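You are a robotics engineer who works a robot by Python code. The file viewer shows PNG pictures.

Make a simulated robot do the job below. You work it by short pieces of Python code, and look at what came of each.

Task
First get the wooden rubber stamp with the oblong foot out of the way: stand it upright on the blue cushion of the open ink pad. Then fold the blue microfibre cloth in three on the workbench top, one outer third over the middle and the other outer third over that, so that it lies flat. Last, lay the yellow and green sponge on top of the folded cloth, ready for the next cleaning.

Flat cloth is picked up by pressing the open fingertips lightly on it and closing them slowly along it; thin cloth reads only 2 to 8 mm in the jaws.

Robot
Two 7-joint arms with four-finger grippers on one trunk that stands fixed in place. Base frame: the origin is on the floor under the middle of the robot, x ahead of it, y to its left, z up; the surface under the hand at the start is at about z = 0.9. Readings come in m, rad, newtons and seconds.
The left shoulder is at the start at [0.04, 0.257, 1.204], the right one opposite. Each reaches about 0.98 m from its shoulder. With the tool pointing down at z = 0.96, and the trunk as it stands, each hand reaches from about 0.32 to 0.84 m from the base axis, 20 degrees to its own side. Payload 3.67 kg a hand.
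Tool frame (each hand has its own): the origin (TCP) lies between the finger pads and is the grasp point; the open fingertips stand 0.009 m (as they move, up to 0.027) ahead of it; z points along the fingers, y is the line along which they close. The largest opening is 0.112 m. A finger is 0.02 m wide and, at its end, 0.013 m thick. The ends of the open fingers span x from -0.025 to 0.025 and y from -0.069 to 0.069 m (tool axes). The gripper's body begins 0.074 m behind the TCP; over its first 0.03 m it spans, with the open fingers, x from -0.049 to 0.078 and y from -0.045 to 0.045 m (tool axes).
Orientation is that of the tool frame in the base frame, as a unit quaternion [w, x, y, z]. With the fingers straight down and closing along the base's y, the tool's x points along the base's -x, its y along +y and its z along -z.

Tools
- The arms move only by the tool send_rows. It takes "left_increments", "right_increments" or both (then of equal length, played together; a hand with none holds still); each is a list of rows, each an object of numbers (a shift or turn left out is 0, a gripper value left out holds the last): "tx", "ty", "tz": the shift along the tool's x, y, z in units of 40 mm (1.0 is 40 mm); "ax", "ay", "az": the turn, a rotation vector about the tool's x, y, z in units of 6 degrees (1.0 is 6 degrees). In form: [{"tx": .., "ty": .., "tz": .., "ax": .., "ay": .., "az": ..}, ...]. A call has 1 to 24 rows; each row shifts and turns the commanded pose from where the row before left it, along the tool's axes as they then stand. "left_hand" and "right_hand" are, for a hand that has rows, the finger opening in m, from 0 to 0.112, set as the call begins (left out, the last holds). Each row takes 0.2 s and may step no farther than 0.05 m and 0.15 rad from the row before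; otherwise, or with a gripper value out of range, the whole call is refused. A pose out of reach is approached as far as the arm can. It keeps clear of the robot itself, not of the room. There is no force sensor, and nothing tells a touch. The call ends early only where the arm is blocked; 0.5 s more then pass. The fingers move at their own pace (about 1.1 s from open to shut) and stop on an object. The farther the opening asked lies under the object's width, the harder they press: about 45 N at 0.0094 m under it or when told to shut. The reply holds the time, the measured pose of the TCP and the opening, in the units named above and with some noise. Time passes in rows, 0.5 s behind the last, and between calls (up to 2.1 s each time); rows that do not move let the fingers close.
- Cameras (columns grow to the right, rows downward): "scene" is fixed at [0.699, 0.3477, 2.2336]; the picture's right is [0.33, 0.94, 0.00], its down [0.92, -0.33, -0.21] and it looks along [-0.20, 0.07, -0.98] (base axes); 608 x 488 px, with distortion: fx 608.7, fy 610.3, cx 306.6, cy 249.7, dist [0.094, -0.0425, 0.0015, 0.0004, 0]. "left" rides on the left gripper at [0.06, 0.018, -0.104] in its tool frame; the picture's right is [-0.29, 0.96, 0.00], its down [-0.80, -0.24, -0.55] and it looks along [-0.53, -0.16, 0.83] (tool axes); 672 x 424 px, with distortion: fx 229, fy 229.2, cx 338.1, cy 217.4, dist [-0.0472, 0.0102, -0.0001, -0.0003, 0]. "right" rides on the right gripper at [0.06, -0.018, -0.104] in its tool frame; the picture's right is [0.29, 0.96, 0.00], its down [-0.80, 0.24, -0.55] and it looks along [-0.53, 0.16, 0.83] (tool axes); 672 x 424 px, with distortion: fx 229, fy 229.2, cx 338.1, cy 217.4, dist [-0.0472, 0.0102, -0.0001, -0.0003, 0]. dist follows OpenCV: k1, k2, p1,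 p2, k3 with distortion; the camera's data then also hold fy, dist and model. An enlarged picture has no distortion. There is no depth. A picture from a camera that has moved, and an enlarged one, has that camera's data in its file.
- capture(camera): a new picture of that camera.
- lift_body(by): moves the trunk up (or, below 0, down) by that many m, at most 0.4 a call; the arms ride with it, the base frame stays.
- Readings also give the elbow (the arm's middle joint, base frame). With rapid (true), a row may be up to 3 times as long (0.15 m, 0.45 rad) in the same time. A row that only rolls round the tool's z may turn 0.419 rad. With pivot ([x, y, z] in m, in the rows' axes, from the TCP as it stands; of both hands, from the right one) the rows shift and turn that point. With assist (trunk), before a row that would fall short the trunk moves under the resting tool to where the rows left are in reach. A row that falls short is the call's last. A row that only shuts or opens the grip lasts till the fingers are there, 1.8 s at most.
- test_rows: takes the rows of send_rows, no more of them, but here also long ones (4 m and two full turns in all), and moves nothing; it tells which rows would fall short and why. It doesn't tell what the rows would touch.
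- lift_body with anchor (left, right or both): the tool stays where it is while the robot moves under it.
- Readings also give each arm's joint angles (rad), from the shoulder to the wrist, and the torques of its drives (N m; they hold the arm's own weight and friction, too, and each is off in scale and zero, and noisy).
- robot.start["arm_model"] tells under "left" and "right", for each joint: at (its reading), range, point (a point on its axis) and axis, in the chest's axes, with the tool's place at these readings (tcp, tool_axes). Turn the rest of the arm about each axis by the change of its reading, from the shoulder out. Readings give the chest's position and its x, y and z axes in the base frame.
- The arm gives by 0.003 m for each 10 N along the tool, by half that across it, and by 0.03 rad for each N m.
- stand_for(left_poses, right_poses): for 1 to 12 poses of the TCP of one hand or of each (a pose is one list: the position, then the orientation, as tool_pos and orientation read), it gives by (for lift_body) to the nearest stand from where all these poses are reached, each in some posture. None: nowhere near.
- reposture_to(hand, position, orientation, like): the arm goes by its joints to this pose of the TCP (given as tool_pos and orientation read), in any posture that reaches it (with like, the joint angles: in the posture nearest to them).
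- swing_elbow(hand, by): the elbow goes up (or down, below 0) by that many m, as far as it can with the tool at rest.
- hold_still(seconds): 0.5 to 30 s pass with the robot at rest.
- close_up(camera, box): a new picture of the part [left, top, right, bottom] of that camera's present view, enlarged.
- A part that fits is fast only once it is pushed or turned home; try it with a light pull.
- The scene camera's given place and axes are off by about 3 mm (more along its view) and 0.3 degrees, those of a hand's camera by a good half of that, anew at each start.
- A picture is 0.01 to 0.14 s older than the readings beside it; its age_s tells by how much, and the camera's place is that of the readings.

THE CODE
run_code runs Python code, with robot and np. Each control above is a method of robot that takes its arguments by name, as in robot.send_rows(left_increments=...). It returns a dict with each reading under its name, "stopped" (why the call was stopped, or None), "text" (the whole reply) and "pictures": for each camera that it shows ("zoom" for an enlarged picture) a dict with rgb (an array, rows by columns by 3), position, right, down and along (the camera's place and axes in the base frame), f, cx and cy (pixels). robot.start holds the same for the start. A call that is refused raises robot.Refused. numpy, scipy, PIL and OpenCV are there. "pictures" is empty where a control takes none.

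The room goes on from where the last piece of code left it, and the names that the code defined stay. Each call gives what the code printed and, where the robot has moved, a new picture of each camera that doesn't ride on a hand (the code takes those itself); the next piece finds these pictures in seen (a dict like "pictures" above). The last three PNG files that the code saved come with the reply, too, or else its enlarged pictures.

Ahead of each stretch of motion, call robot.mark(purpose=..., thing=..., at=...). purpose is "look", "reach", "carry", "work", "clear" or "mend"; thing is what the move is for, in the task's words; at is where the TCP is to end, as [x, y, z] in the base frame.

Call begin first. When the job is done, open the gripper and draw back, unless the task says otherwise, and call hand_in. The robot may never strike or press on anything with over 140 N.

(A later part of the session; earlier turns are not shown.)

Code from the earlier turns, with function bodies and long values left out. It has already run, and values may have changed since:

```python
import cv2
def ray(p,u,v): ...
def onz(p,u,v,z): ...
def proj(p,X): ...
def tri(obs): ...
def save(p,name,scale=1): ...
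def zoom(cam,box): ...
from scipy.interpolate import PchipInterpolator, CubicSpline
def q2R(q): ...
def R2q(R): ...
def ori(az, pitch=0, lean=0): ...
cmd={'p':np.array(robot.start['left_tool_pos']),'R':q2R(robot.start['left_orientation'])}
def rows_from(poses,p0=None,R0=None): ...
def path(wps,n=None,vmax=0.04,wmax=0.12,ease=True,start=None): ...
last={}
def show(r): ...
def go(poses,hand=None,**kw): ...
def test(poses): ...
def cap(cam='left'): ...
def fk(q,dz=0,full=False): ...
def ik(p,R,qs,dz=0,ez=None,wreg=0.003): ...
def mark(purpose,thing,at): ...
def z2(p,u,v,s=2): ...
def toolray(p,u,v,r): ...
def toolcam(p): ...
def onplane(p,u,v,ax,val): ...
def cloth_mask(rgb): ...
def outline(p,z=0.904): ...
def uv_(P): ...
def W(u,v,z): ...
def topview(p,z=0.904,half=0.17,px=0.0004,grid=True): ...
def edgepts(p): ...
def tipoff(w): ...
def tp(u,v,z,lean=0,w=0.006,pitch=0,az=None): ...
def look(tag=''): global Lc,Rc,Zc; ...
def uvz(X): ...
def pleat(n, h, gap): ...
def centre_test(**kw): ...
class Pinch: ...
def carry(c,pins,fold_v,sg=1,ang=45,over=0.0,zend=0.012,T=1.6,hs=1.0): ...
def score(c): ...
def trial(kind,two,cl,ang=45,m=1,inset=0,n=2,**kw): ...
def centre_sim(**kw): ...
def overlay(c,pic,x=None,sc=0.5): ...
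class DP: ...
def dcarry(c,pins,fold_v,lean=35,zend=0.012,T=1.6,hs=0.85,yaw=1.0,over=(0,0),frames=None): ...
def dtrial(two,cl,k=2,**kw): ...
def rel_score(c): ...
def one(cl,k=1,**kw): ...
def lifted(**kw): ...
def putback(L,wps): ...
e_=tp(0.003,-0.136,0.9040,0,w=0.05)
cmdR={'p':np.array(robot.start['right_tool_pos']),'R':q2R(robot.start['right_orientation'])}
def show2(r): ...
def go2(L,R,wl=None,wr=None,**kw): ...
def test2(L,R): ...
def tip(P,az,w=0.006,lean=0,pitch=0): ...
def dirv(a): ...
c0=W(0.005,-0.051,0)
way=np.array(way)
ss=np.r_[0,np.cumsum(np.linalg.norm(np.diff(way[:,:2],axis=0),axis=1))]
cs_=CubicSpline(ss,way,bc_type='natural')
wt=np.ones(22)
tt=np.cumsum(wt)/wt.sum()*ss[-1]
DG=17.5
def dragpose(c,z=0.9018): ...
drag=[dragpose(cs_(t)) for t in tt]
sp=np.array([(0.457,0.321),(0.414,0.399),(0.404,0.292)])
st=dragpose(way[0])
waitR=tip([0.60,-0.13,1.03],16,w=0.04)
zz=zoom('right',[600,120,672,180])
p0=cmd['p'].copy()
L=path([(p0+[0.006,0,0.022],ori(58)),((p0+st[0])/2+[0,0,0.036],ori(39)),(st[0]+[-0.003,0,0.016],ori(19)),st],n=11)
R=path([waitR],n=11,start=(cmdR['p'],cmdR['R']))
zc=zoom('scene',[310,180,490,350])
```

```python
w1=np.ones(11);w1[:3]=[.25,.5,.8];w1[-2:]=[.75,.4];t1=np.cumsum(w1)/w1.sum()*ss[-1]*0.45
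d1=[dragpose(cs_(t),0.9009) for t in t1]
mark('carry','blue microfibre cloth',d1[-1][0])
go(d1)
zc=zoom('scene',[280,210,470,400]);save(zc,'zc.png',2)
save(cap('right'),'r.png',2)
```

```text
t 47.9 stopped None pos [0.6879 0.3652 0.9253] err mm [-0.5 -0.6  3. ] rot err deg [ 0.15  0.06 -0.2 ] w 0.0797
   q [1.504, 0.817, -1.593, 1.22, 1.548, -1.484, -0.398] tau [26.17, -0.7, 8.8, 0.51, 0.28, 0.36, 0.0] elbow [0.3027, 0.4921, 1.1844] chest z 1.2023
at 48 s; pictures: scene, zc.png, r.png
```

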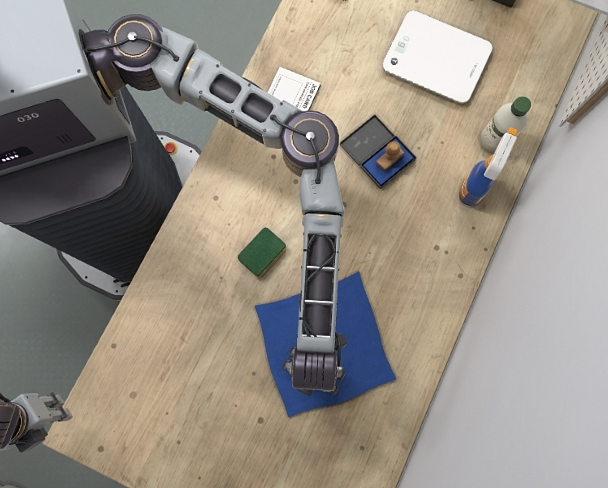

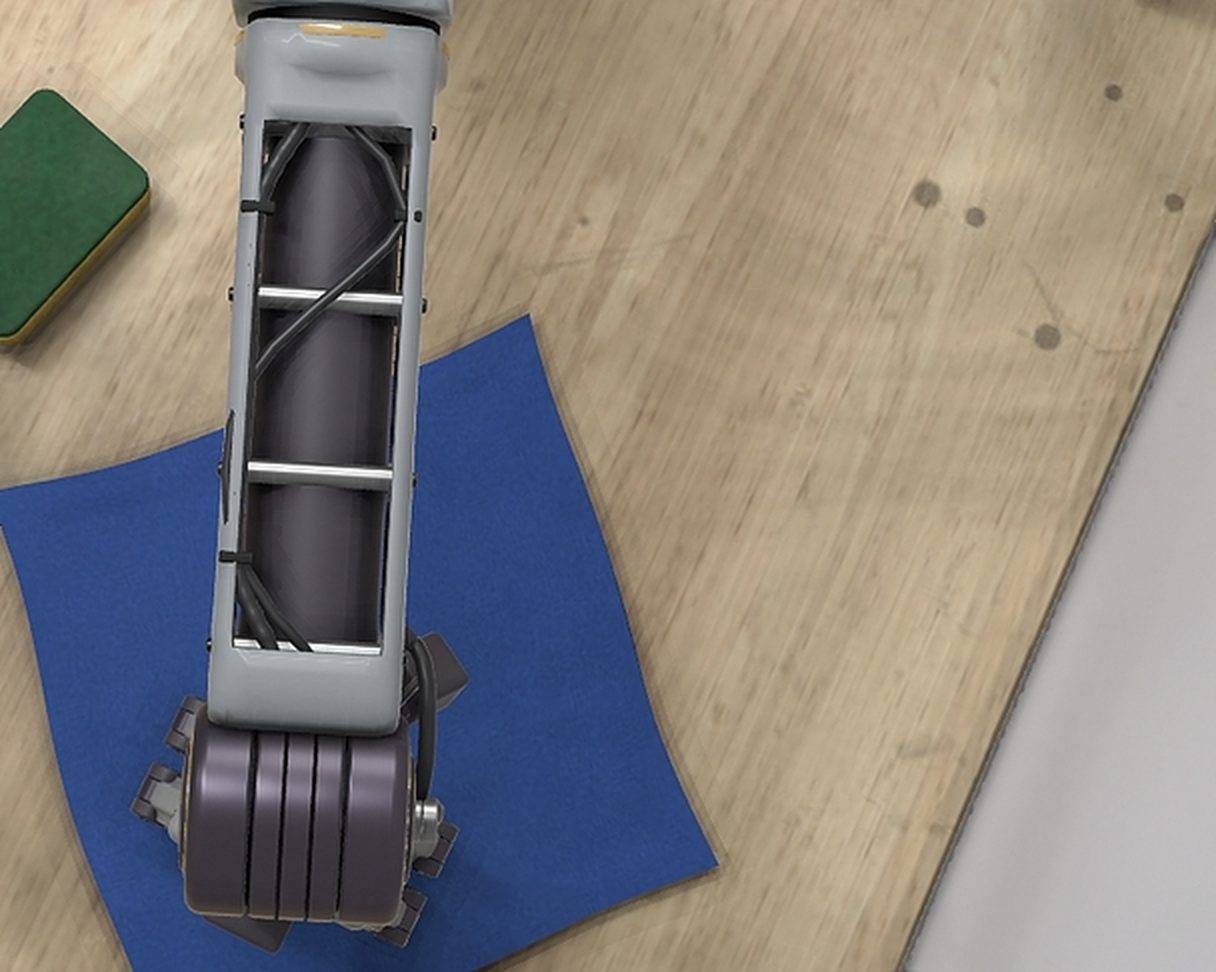

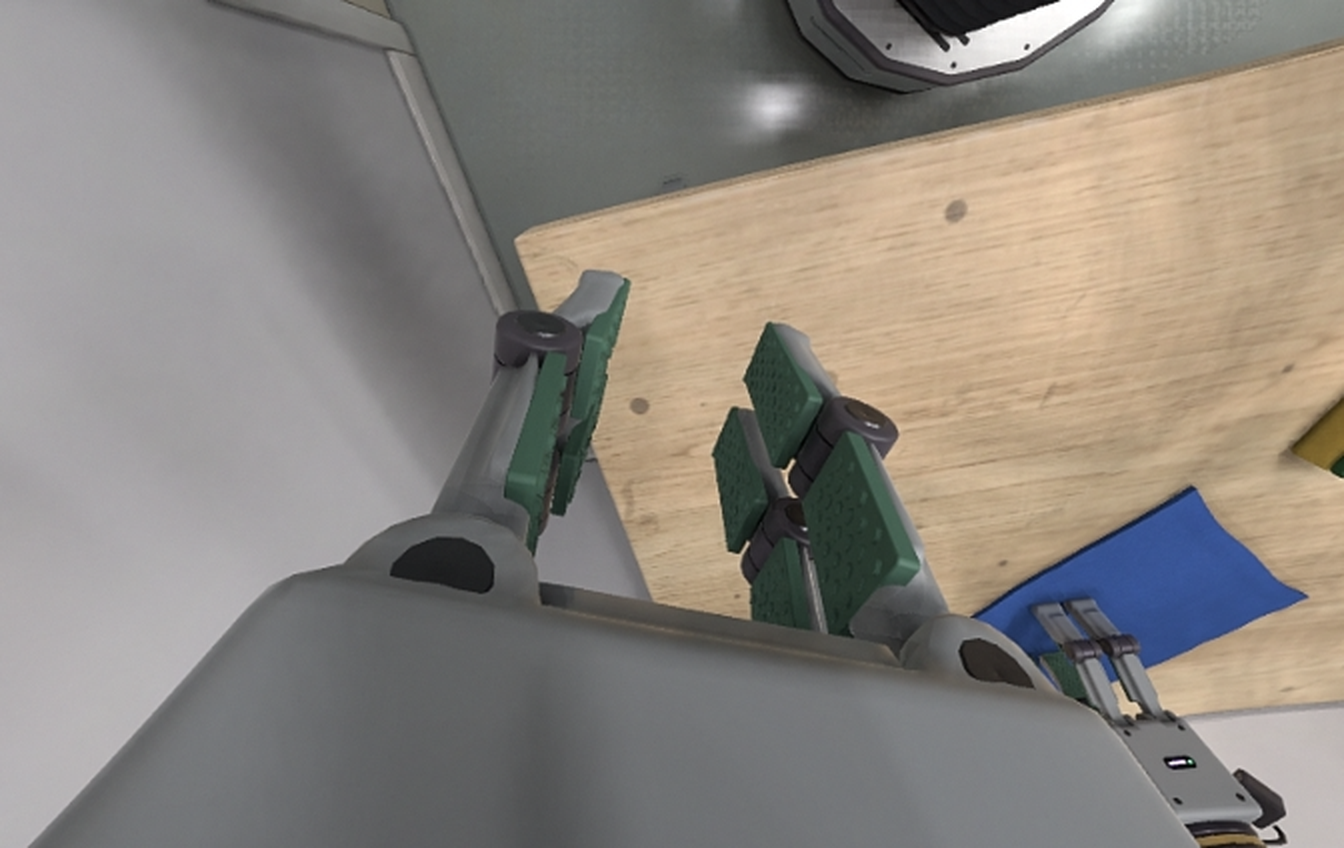

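```python
def foldtest(c,lean):
    c=np.array([*c,0]);Uu,Vv=dirv(61),dirv(-29);P=lambda u,v,z:c+u*Uu+v*Vv+[0,0,z]
    L=[tip(c+0.065*dirv(-74)+[0,0,0.902],-74),tip(P(.1,.1,.903),-74),tip(P(.1,.04,.96),-119,lean=lean/2),tip(P(.1,-.02,.92),-164,lean=lean),tip(P(.13,-.05,.95),-164,lean=lean),tip(P(.1,-.1,.903),-164),tip(P(.1,-.04,.96),-119,lean=-lean/2),tip(P(.1,.02,.92),-74,lean=-lean),tip(P(.12,.04,.95),-74,lean=-lean)]
    R=[tip([0.6,-0.13,1.0],-90),tip(P(-.1,.1,.903),-164),tip(P(-.1,.04,.96),-119,lean=lean/2),tip(P(-.1,-.02,.92),-74,lean=lean),tip(P(-.13,-.05,.95),-74,lean=lean),tip(P(-.1,-.1,.903),-74),tip(P(-.1,-.04,.96),-119,lean=-lean/2),tip(P(-.1,.02,.92),-164,lean=-lean),tip(P(-.12,.04,.95),-164,lean=-lean)]
    print(c,lean);test2(L,R)
for c in [(0.585,0.135),(0.565,0.125)]:
    for ln in (20,30,40): foldtest(c,ln)
```

```text
[0.585 0.135 0.   ] 20
every row is in reach
[0.585 0.135 0.   ] 30
every row is in reach
[0.585 0.135 0.   ] 40
left hand would fall short: row 8, 9 (row 8: joint 6 at its end (1 is at the shoulder); short by 0.011 m and 0.105 rad; no clear posture reaches the last pose from here; it does with the tool turned by [0.14, -0.506, 0.0] rad about the base axes; with assist the robot looks for a place from which the rows are in reach)
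[0.565 0.125 0.   ] 20
every row is in reach
[0.565 0.125 0.   ] 30
every row is in reach
[0.565 0.125 0.   ] 40
left hand would fall short: row 9 (row 9: joint 3, 6 at its end (1 is at the shoulder); short by 0.027 m and 0.0 rad; no clear posture reaches the last pose from here; it does with the tool turned by [0.14, -0.506, 0.0] rad about the base axes; with assist the robot looks for a place from which the rows are in reach)
at 48 s; pictures: scene
```

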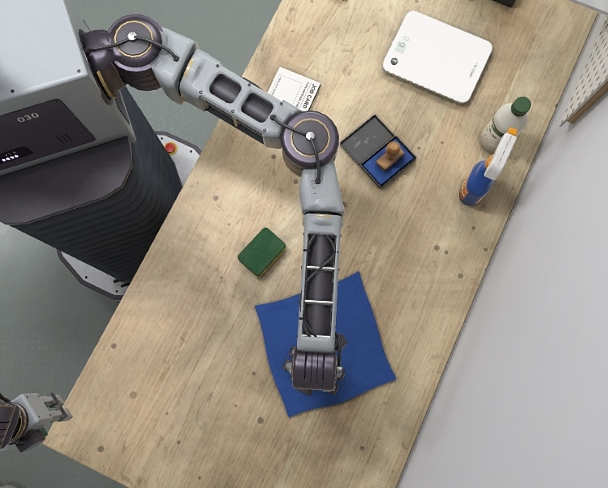

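```python
w2=np.ones(13);w2[:2]=[.4,.75];w2[-3:]=[.8,.5,.25];t2=ss[-1]*(0.45+0.55*np.cumsum(w2)/w2.sum())
d2=[dragpose(cs_(t),0.9012) for t in t2]
R=path([tip([0.60,-0.14,1.0],-88,w=0.04)],n=13,ease=False,start=(cmdR['p'],cmdR['R']))
mark('carry','blue microfibre cloth',d2[-1][0])
go2(d2,R)
zc=zoom('scene',[130,260,320,440]);save(zc,'zc.png',2)
Lc=cap();Rc=cap('right');save(Lc,'l.png',2);save(Rc,'r.png',2)
```

```text
left t 51.0 stop None pos [0.6017 0.0692 0.9248] err [-1.3 -3.3  2.2] rot [ 0.    0.   -0.09] w 0.0797
   q [1.499, 0.494, -1.602, 1.52, 1.504, -1.499, -0.26] tau [27.33, -0.26, 9.34, 1.48] elbow [0.3627, 0.3941, 1.1794]
right t 51.0 stop None pos [ 0.5991 -0.1409  1.0294] err [-0.9 -0.9  2.5] rot [-0.08 -0.24 -0.06] w 0.0406
   q [1.644, 0.661, -1.55, 1.614, -1.518, 1.632, -0.653] tau [20.13, -0.17, 18.24, -1.25] elbow [0.3362, -0.4462, 1.2246]
at 51 s; pictures: scene, zc.png, l.png, r.png
```

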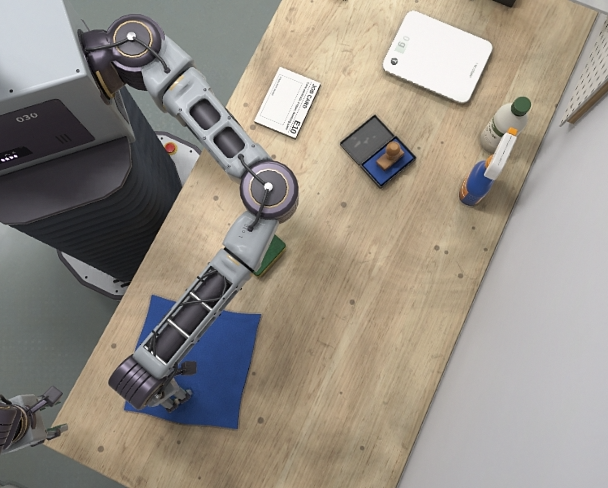

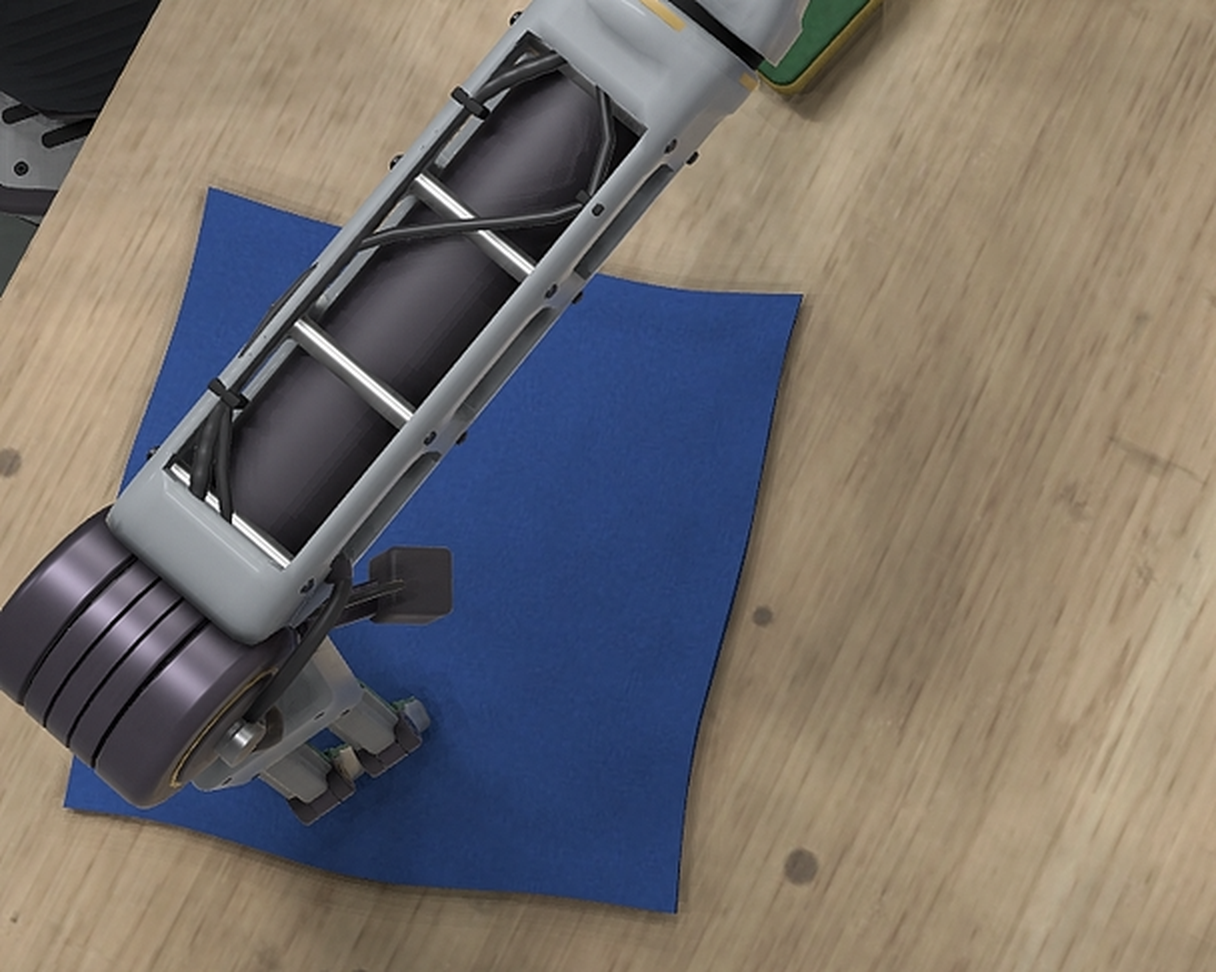

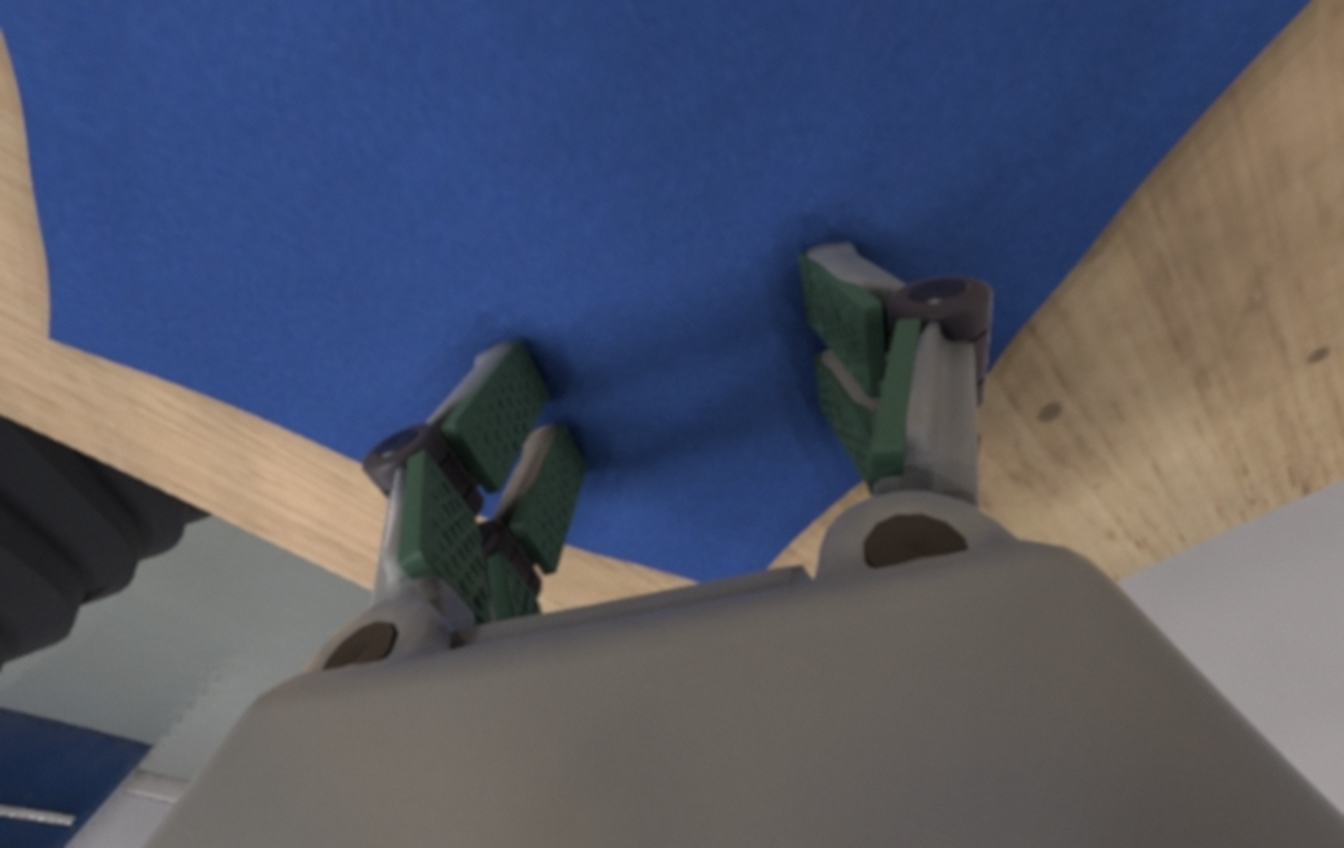

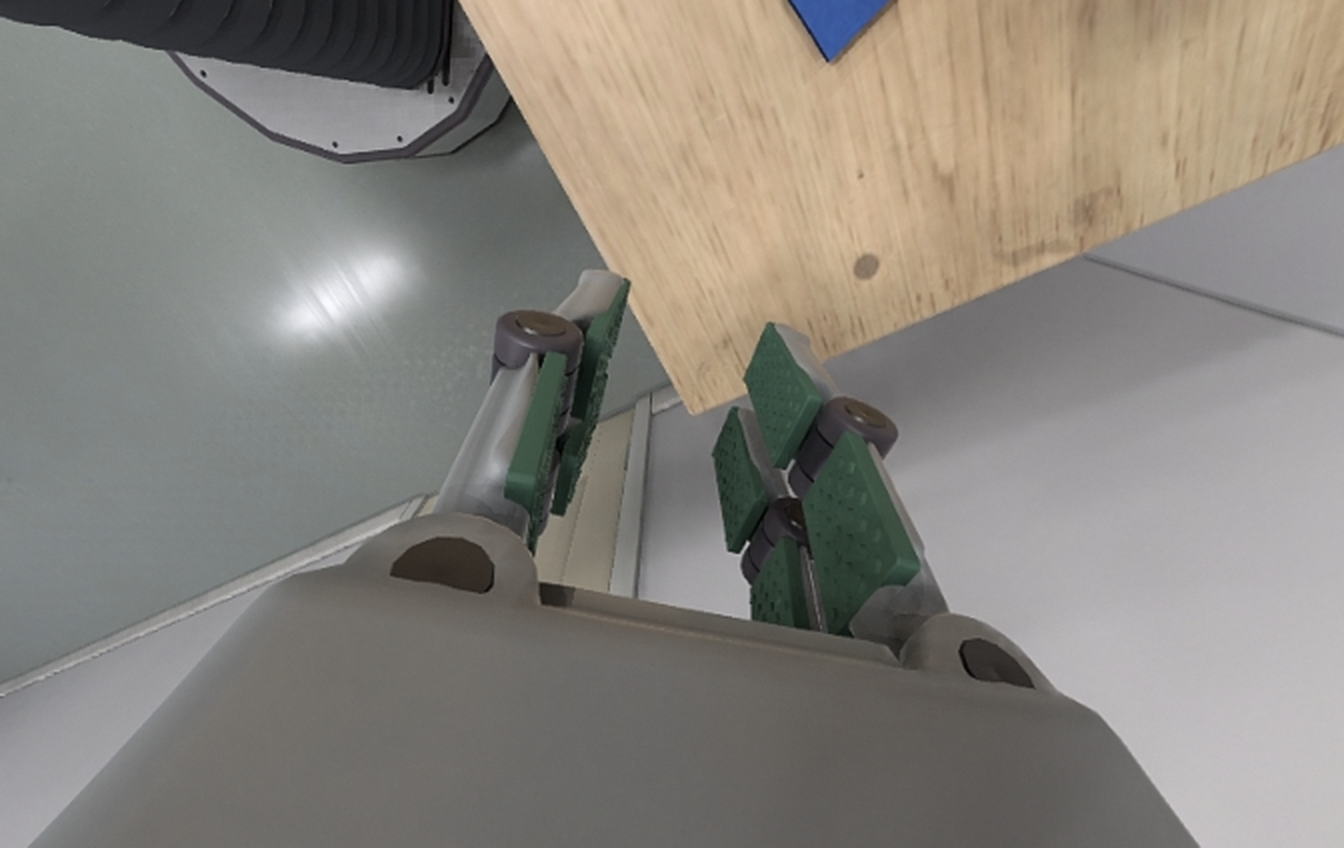

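```python
ZC=0.9045
NR,NL,FL,FR=[onz(*z2(zc,*uv),ZC) for uv in [(209,187),(803,295),(676,911),(66,805)]]
ctr=(NR+NL+FL+FR)/4;U=(NL-NR+FL-FR);U/=np.linalg.norm(U);V=np.array([U[1],-U[0],0]);AZ=np.degrees(np.arctan2(U[1],U[0]))
print(ctr,AZ,uv_(np.array([NR,NL,FL,FR])))
W0=0.034;OV=0.004;LAT=0.012
def cornerpose(C,az,outsign,xs,z,w=W0,inward=0.0):
    # outsign: +1 if the corner points along +tool y; xs: tool x of the corner's diagonal
    R=ori(az);P=np.array([C[0],C[1],z])-outsign*(OV+W0/2+inward)*R.apply([0,1,0])-xs*R.apply([1,0,0])
    return tip(P,az,w)
aL,aR=AZ-135,AZ-225
hL=cornerpose(FL,aL,1,LAT,0.928,w=0.034);hR=cornerpose(FR,aR,1,-LAT,0.928)
p0=cmd['p'].copy()
L=path([(p0+[0.002,0.002,0.022],cmd['R']),(hL[0]+[-0.04,-0.035,0.004],hL[1]),hL],n=12)
R=path([(hR[0]+[0,-0.05,0.035],ori(aR+30)),hR],n=12,start=(cmdR['p'],cmdR['R']))
print(max(np.linalg.norm([r['ax'],r['ay'],r['az']])*0.1047 for r in rows_from(R,cmdR['p'],cmdR['R'])),min(np.linalg.norm(a[0][:2]-b[0][:2]) for a,b in zip(L,R)))
t=test2(L,R)
if 'every row' in t['text']:
    mark('reach','blue microfibre cloth',hL[0])
    go2(L,R,wr=W0)
    ZL=zoom('left',[230,90,450,230]);ZR=zoom('right',[230,90,450,230]);save(ZL,'l.png',2);save(ZR,'r.png',2)
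```

```text
[0.5799 0.1346 0.9045] 60.658314307592214 [[-0.1204 -0.1222]
 [ 0.1228 -0.1205]
 [ 0.1189  0.1205]
 [-0.1212  0.1222]]
0.13060415836593314 0.17826794194171602
every row is in reach
left t 53.9 stop None pos [0.7255 0.1607 0.9563] err [-0.6 -1.2  1.3] rot [-0.14  0.39  0.03] w 0.0796
   q [1.55, 0.405, -1.592, 1.025, 1.571, -1.534, -0.679] tau [34.02, -0.6, 9.08, 0.02] elbow [0.3758, 0.3647, 1.1932]
right t 53.9 stop None pos [ 0.6327 -0.0082  0.9558] err [-0.1 -0.7  0.8] rot [-0.2  -0.26 -0.26] w 0.0345
   q [1.574, 0.302, -1.628, 1.314, -1.562, 1.513, 0.742] tau [22.53, 0.14, 16.95, -0.14] elbow [0.3831, -0.3306, 1.2036]
at 54 s; pictures: scene, l.png, r.png
```

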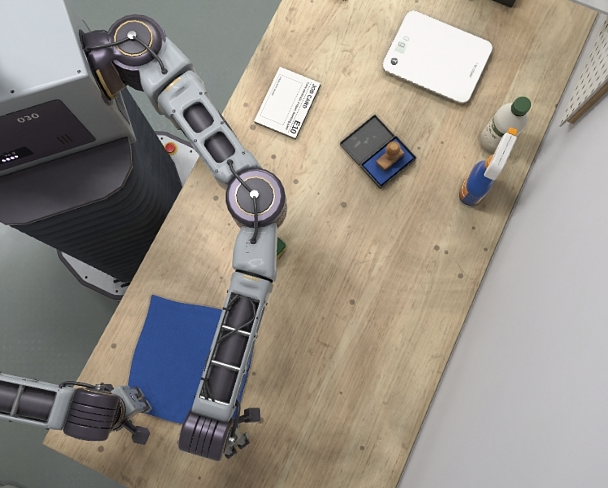

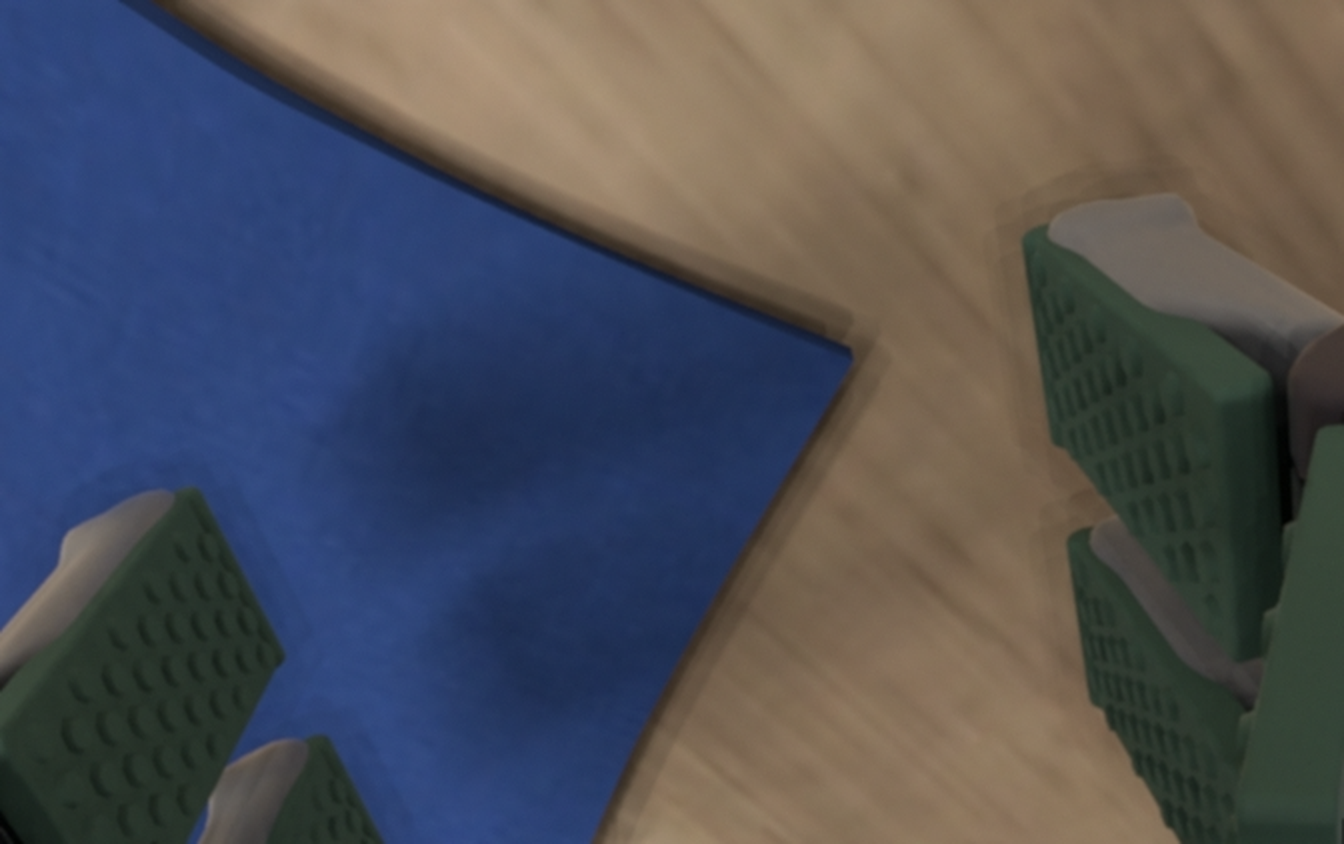

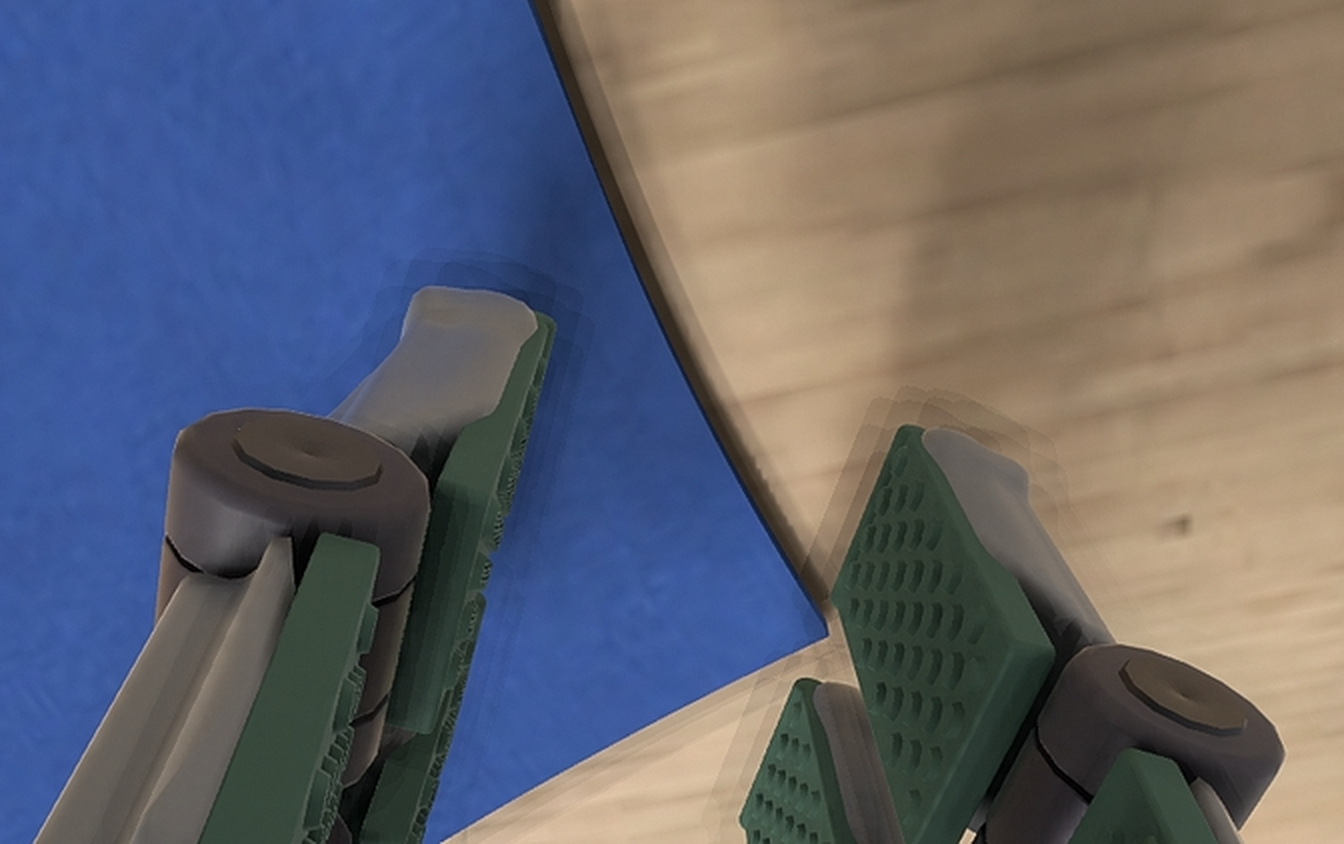

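```python
def tcam(p,h):
    q=dict(p);R=q2R(last['r'][h+'_orientation']);P=np.array(last['r'][h+'_tool_pos'])
    q['position']=R.inv().apply(np.array(p['position'])-P)
    for k in ('right','down','along'): q[k]=R.inv().apply(p[k])
    return q
tl,tr=tcam(ZL,'left'),tcam(ZR,'right')
a=onplane(*z2(tl,197,489),2,tipoff(0.0796));b=onplane(*z2(tl,1023,238),2,tipoff(0.0796));print('left tips',a,b,'gap',onplane(*z2(tl,285,657),2,tipoff(0.0796)),onplane(*z2(tl,328,737),2,tipoff(0.0796)))
BL=np.array([(onplane(*z2(tl,285,657),2,tipoff(0.0796))[0]+onplane(*z2(tl,328,737),2,tipoff(0.0796))[0])/2,(a[1]+b[1])/2,0])
a=onplane(*z2(tr,556,320),2,0.027);b=onplane(*z2(tr,898,427),2,0.027);g1=onplane(*z2(tr,831,595),2,0.027);g2=onplane(*z2(tr,795,682),2,0.027);print('right tips',a,b,'gap',g1,g2)
BR=np.array([(g1[0]+g2[0])/2,(a[1]+b[1])/2,0]);print('bias',BL,BR)
cl_=onplane(*z2(tl,853,360),2,last['r']['left_tool_pos'][2]-ZC)-BL;cr_=onplane(*z2(tr,827,636),2,last['r']['right_tool_pos'][2]-ZC)-BR
print('corner in tool',cl_,cr_)
FL2=np.array(last['r']['left_tool_pos'])+q2R(last['r']['left_orientation']).apply(cl_);FR2=np.array(last['r']['right_tool_pos'])+q2R(last['r']['right_orientation']).apply(cr_)
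print(FL2-FL,FR2-FR)
print('tri',tri([z2(ZL,853,360),z2(zc,676,911)]),tri([z2(ZR,827,636),z2(zc,66,805)]))
```

```text
left tips [ 0.0265 -0.0413  0.0215] [0.0265 0.0388 0.0215] gap [ 0.0071 -0.0412  0.0215] [-0.0032 -0.0411  0.0215]
right tips [ 0.0215 -0.0186  0.027 ] [0.0212 0.0168 0.027 ] gap [0.0019 0.017  0.027 ] [-0.0094  0.017   0.027 ]
bias [ 0.002  -0.0012  0.    ] [-0.0037 -0.0009  0.    ]
corner in tool [0.0085 0.0251 0.0518] [-0.0106  0.0262  0.0513]
[ 0.0039 -0.0037 -0.0002] [ 0.0028 -0.0055  0.0001]
tri (array([0.743 , 0.1812, 0.9185]), [0.0004469430968171869, 0.00044694309681690204]) (array([ 0.6282, -0.031 ,  0.9123]), [0.0023792794040293566, 0.0023792794040293852])
at 54 s; pictures: none, as the robot has not moved
```

```python
def down(c,corner_tool,want,ztip,n=(0.2,0.5,0.78,0.94,1.0)):
    d=c['R'].apply([corner_tool[0]-want[0],corner_tool[1]-want[1],0]);p0=c['p'].copy();dz=ztip+0.027-p0[2]
    return [(p0+d*min(1,s*1.4)+[0,0,dz*s],c['R']) for s in n]
L=down(cmd,cl_,(LAT,OV+W0/2),0.9013);R=down(cmdR,cr_,(-LAT,OV+W0/2),0.9013)
mark('reach','blue microfibre cloth',L[-1][0])
go2(L,R,wl=W0)
def hands():
    global ZL,ZR
    ZL=zoom('left',[240,110,440,236]);ZR=zoom('right',[240,110,440,236]);save(ZL,'l.png',2);save(ZR,'r.png',2)
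hands()
```

```text
left t 55.3 stop None pos [0.7316 0.158  0.9307] err [ 0.6 -1.6  2.4] rot [-0.34  0.12  0.03] w 0.0341
   q [1.513, 0.377, -1.592, 0.974, 1.553, -1.501, -0.702] tau [31.24, -1.15, 8.04, 0.25] elbow [0.3784, 0.3567, 1.1837]
right t 55.3 stop None pos [ 0.6345 -0.0122  0.931 ] err [-1.1 -0.1  2.7] rot [-0.07 -0.36 -0.14] w 0.0345
   q [1.543, 0.302, -1.646, 1.3, -1.583, 1.478, 0.728] tau [20.96, -0.39, 15.34, -0.46] elbow [0.3862, -0.3298, 1.1901]
at 55 s; pictures: scene, l.png, r.png
```

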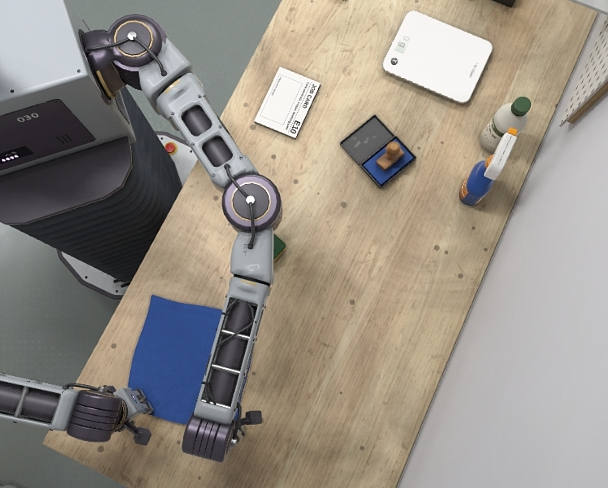

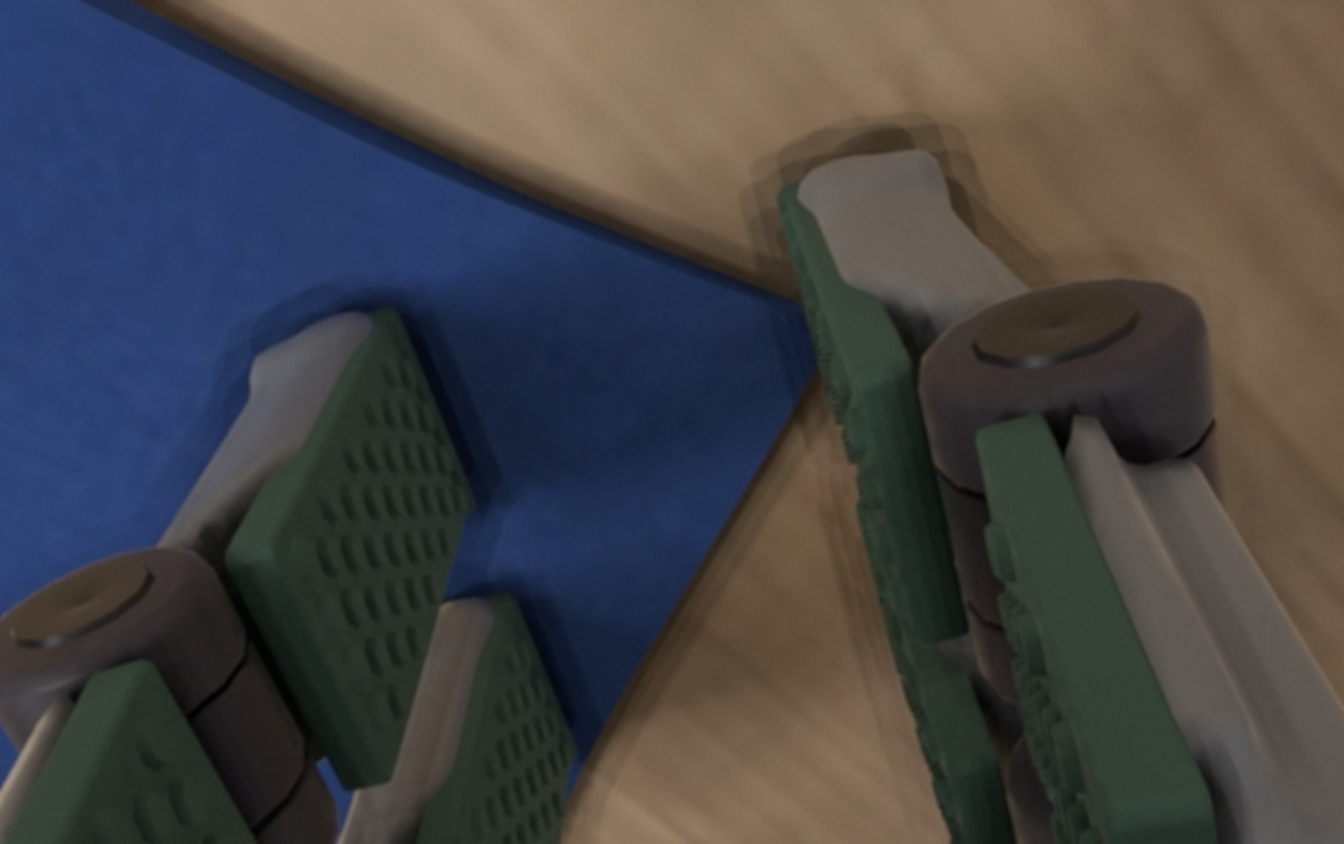

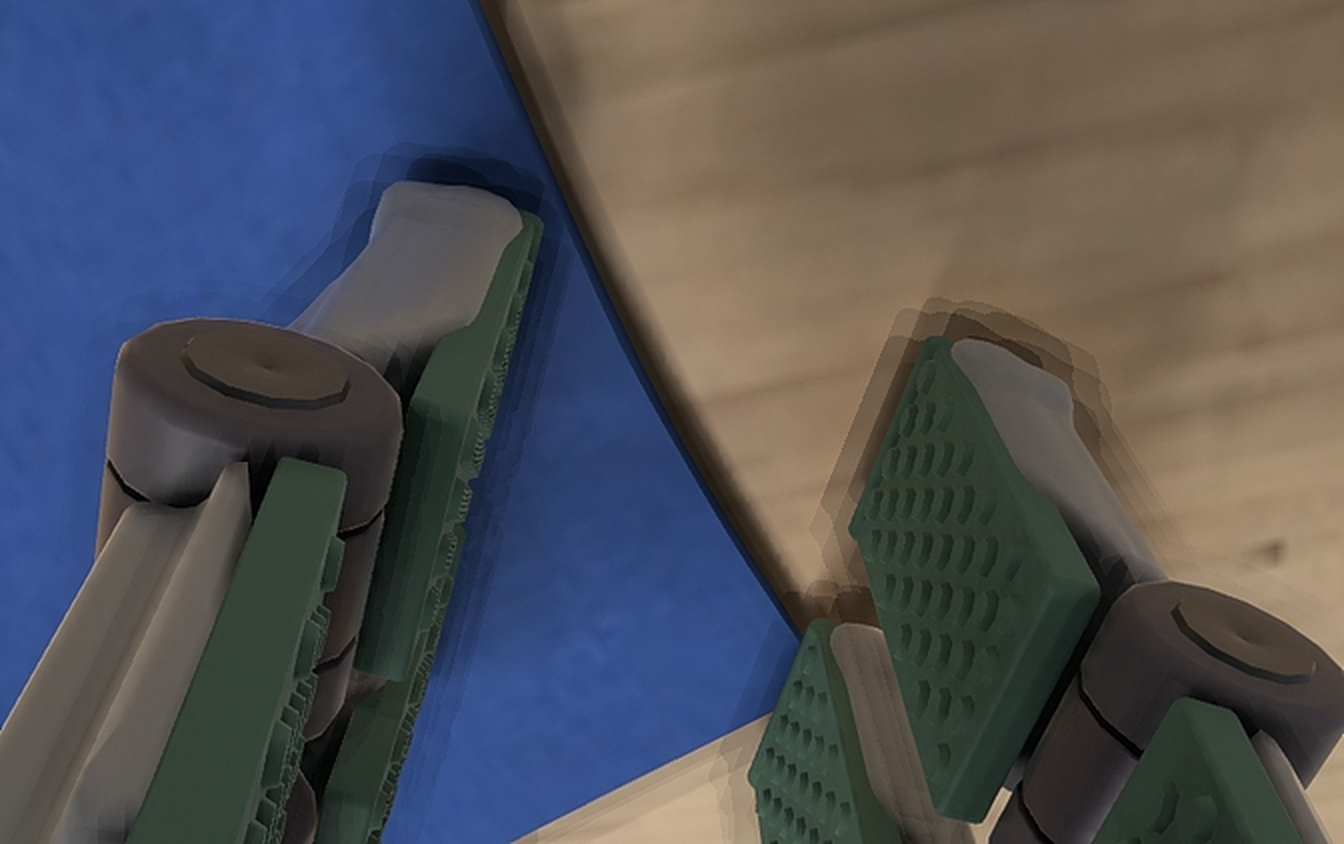

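```python
def close_step(w,d,outsign=1,dz=0):
    L=[(cmd['p']-outsign*d*cmd['R'].apply([0,1,0])+[0,0,dz],cmd['R'])];R=[(cmdR['p']-outsign*d*cmdR['R'].apply([0,1,0])+[0,0,dz],cmdR['R'])]
    return go2(L,R,wl=w,wr=w)
mark('work','blue microfibre cloth',cmd['p']-0.013*cmd['R'].apply([0,1,0]))
close_step(0.026,0.005);close_step(0.018,0.004)
hands()
```

```text
left t 56.0 stop None pos [0.7259 0.1557 0.9307] err [-0.3 -2.6  2.4] rot [ 0.16  0.02 -0.13] w 0.0262
   q [1.515, 0.389, -1.593, 1.009, 1.545, -1.503, -0.677] tau [30.41, 0.57, 7.75, 0.74] elbow [0.3748, 0.3577, 1.1846]
right t 56.0 stop None pos [ 0.633  -0.0083  0.9312] err [-1.3 -1.   2.9] rot [-0.08 -0.24 -0.14] w 0.0254
   q [1.543, 0.293, -1.644, 1.297, -1.583, 1.48, 0.733] tau [21.1, -0.33, 15.54, 0.21] elbow [0.3868, -0.3278, 1.1919]
left t 56.8 stop None pos [0.7225 0.1558 0.9302] err [ 0.2 -1.4  1.9] rot [ 0.16  0.02 -0.13] w 0.018
   q [1.515, 0.4, -1.593, 1.033, 1.543, -1.503, -0.665] tau [30.94, -0.33, 8.1, 0.1] elbow [0.3746, 0.3614, 1.184]
right t 56.8 stop None pos [ 0.633  -0.0044  0.9304] err [-0.2 -0.9  2.1] rot [-0.08 -0.24 -0.14] w 0.0183
   q [1.543, 0.286, -1.644, 1.293, -1.581, 1.48, 0.737] tau [21.65, -0.48, 15.99, -0.15] elbow [0.3878, -0.3222, 1.188]
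at 57 s; pictures: scene, l.png, r.png
```

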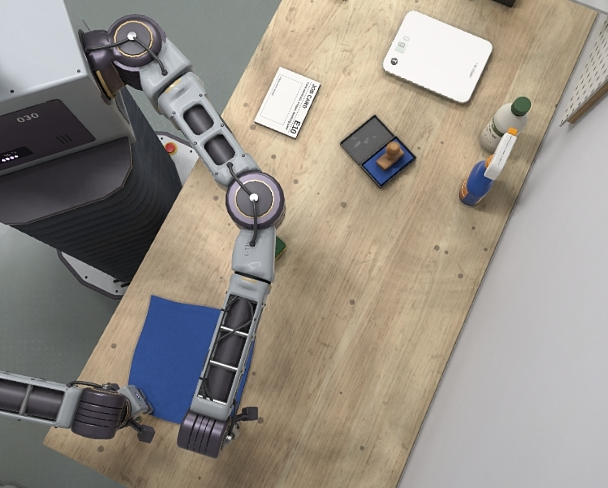

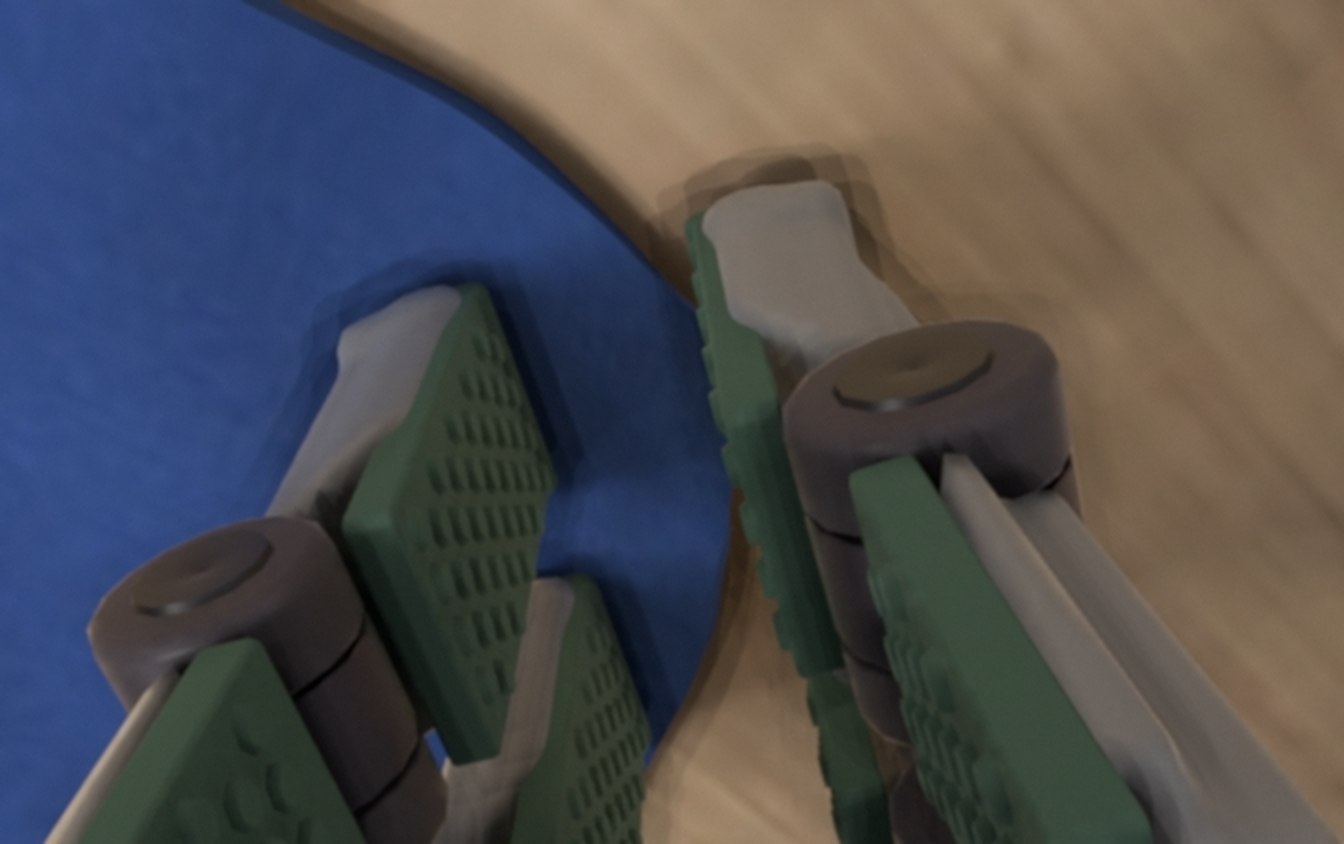

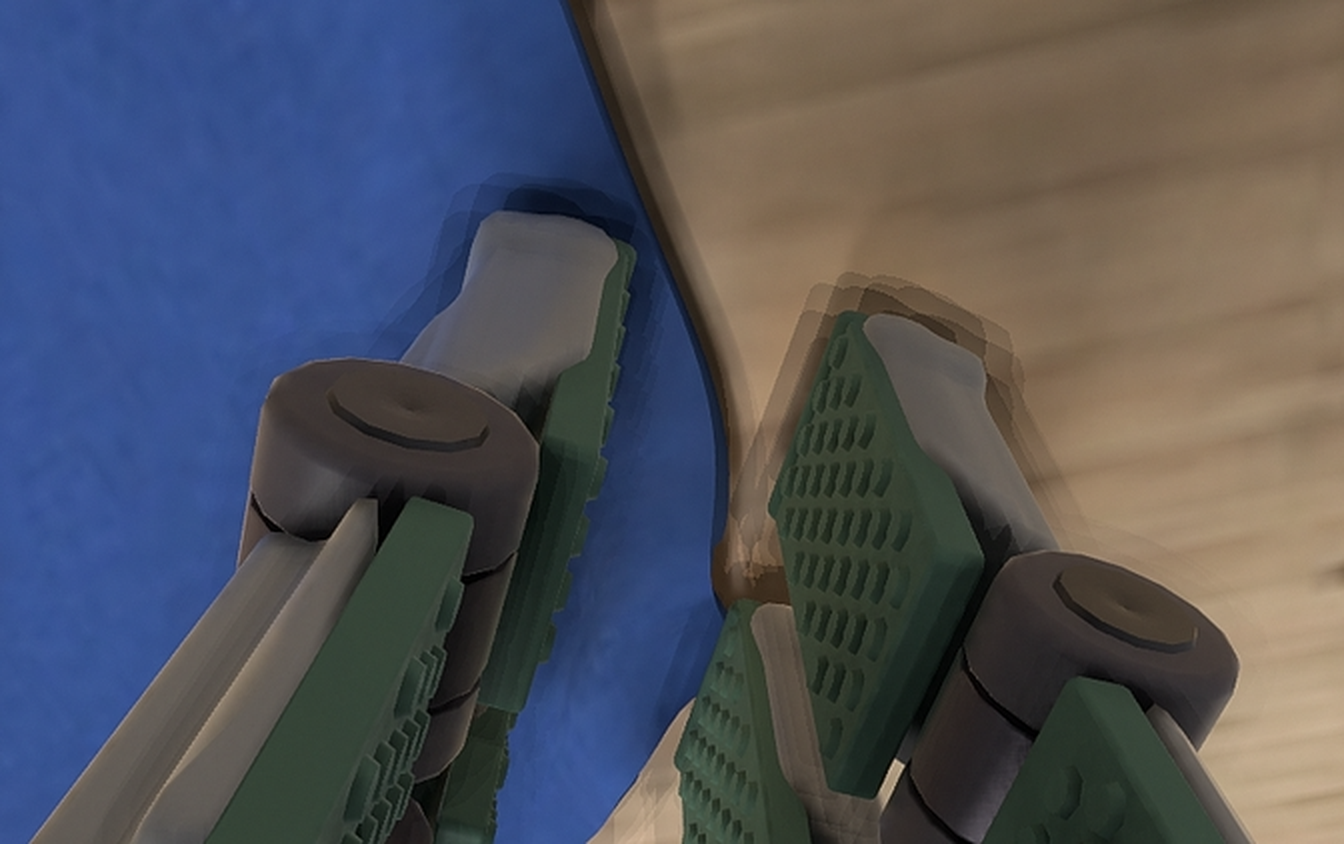

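```python
close_step(0.011,0.0035,dz=-0.0003);close_step(0.0,0.002,dz=-0.0005)
hands()
```

```text
left t 57.6 stop None pos [0.72   0.1549 0.9301] err [ 1.  -1.3  2.1] rot [ 0.16  0.02 -0.13] w 0.011
   q [1.513, 0.41, -1.593, 1.054, 1.541, -1.503, -0.653] tau [31.06, 0.03, 8.18, 0.49] elbow [0.3731, 0.3678, 1.1848]
right t 57.6 stop None pos [ 0.631  -0.0014  0.9299] err [-1.3 -1.3  1.9] rot [-0.1  -0.13 -0.14] w 0.0111
   q [1.541, 0.278, -1.644, 1.292, -1.583, 1.482, 0.744] tau [21.73, -0.84, 15.86, 0.01] elbow [0.3863, -0.3203, 1.1903]
left t 58.5 stop None pos [0.7171 0.1542 0.9298] err [ 0.1 -1.5  2.3] rot [ 0.09 -0.07 -0.13] w 0.0048
   q [1.511, 0.415, -1.592, 1.066, 1.539, -1.501, -0.646] tau [30.23, 0.16, 8.05, 0.75] elbow [0.3732, 0.3688, 1.1817]
right t 58.5 stop None pos [0.6318 0.0008 0.9299] err [ 0.1 -1.   2.4] rot [-0.1  -0.13 -0.14] w 0.004
   q [1.541, 0.272, -1.644, 1.286, -1.581, 1.48, 0.744] tau [21.1, -0.14, 15.72, -0.26] elbow [0.3867, -0.3196, 1.1888]
at 59 s; pictures: scene, l.png, r.png
```

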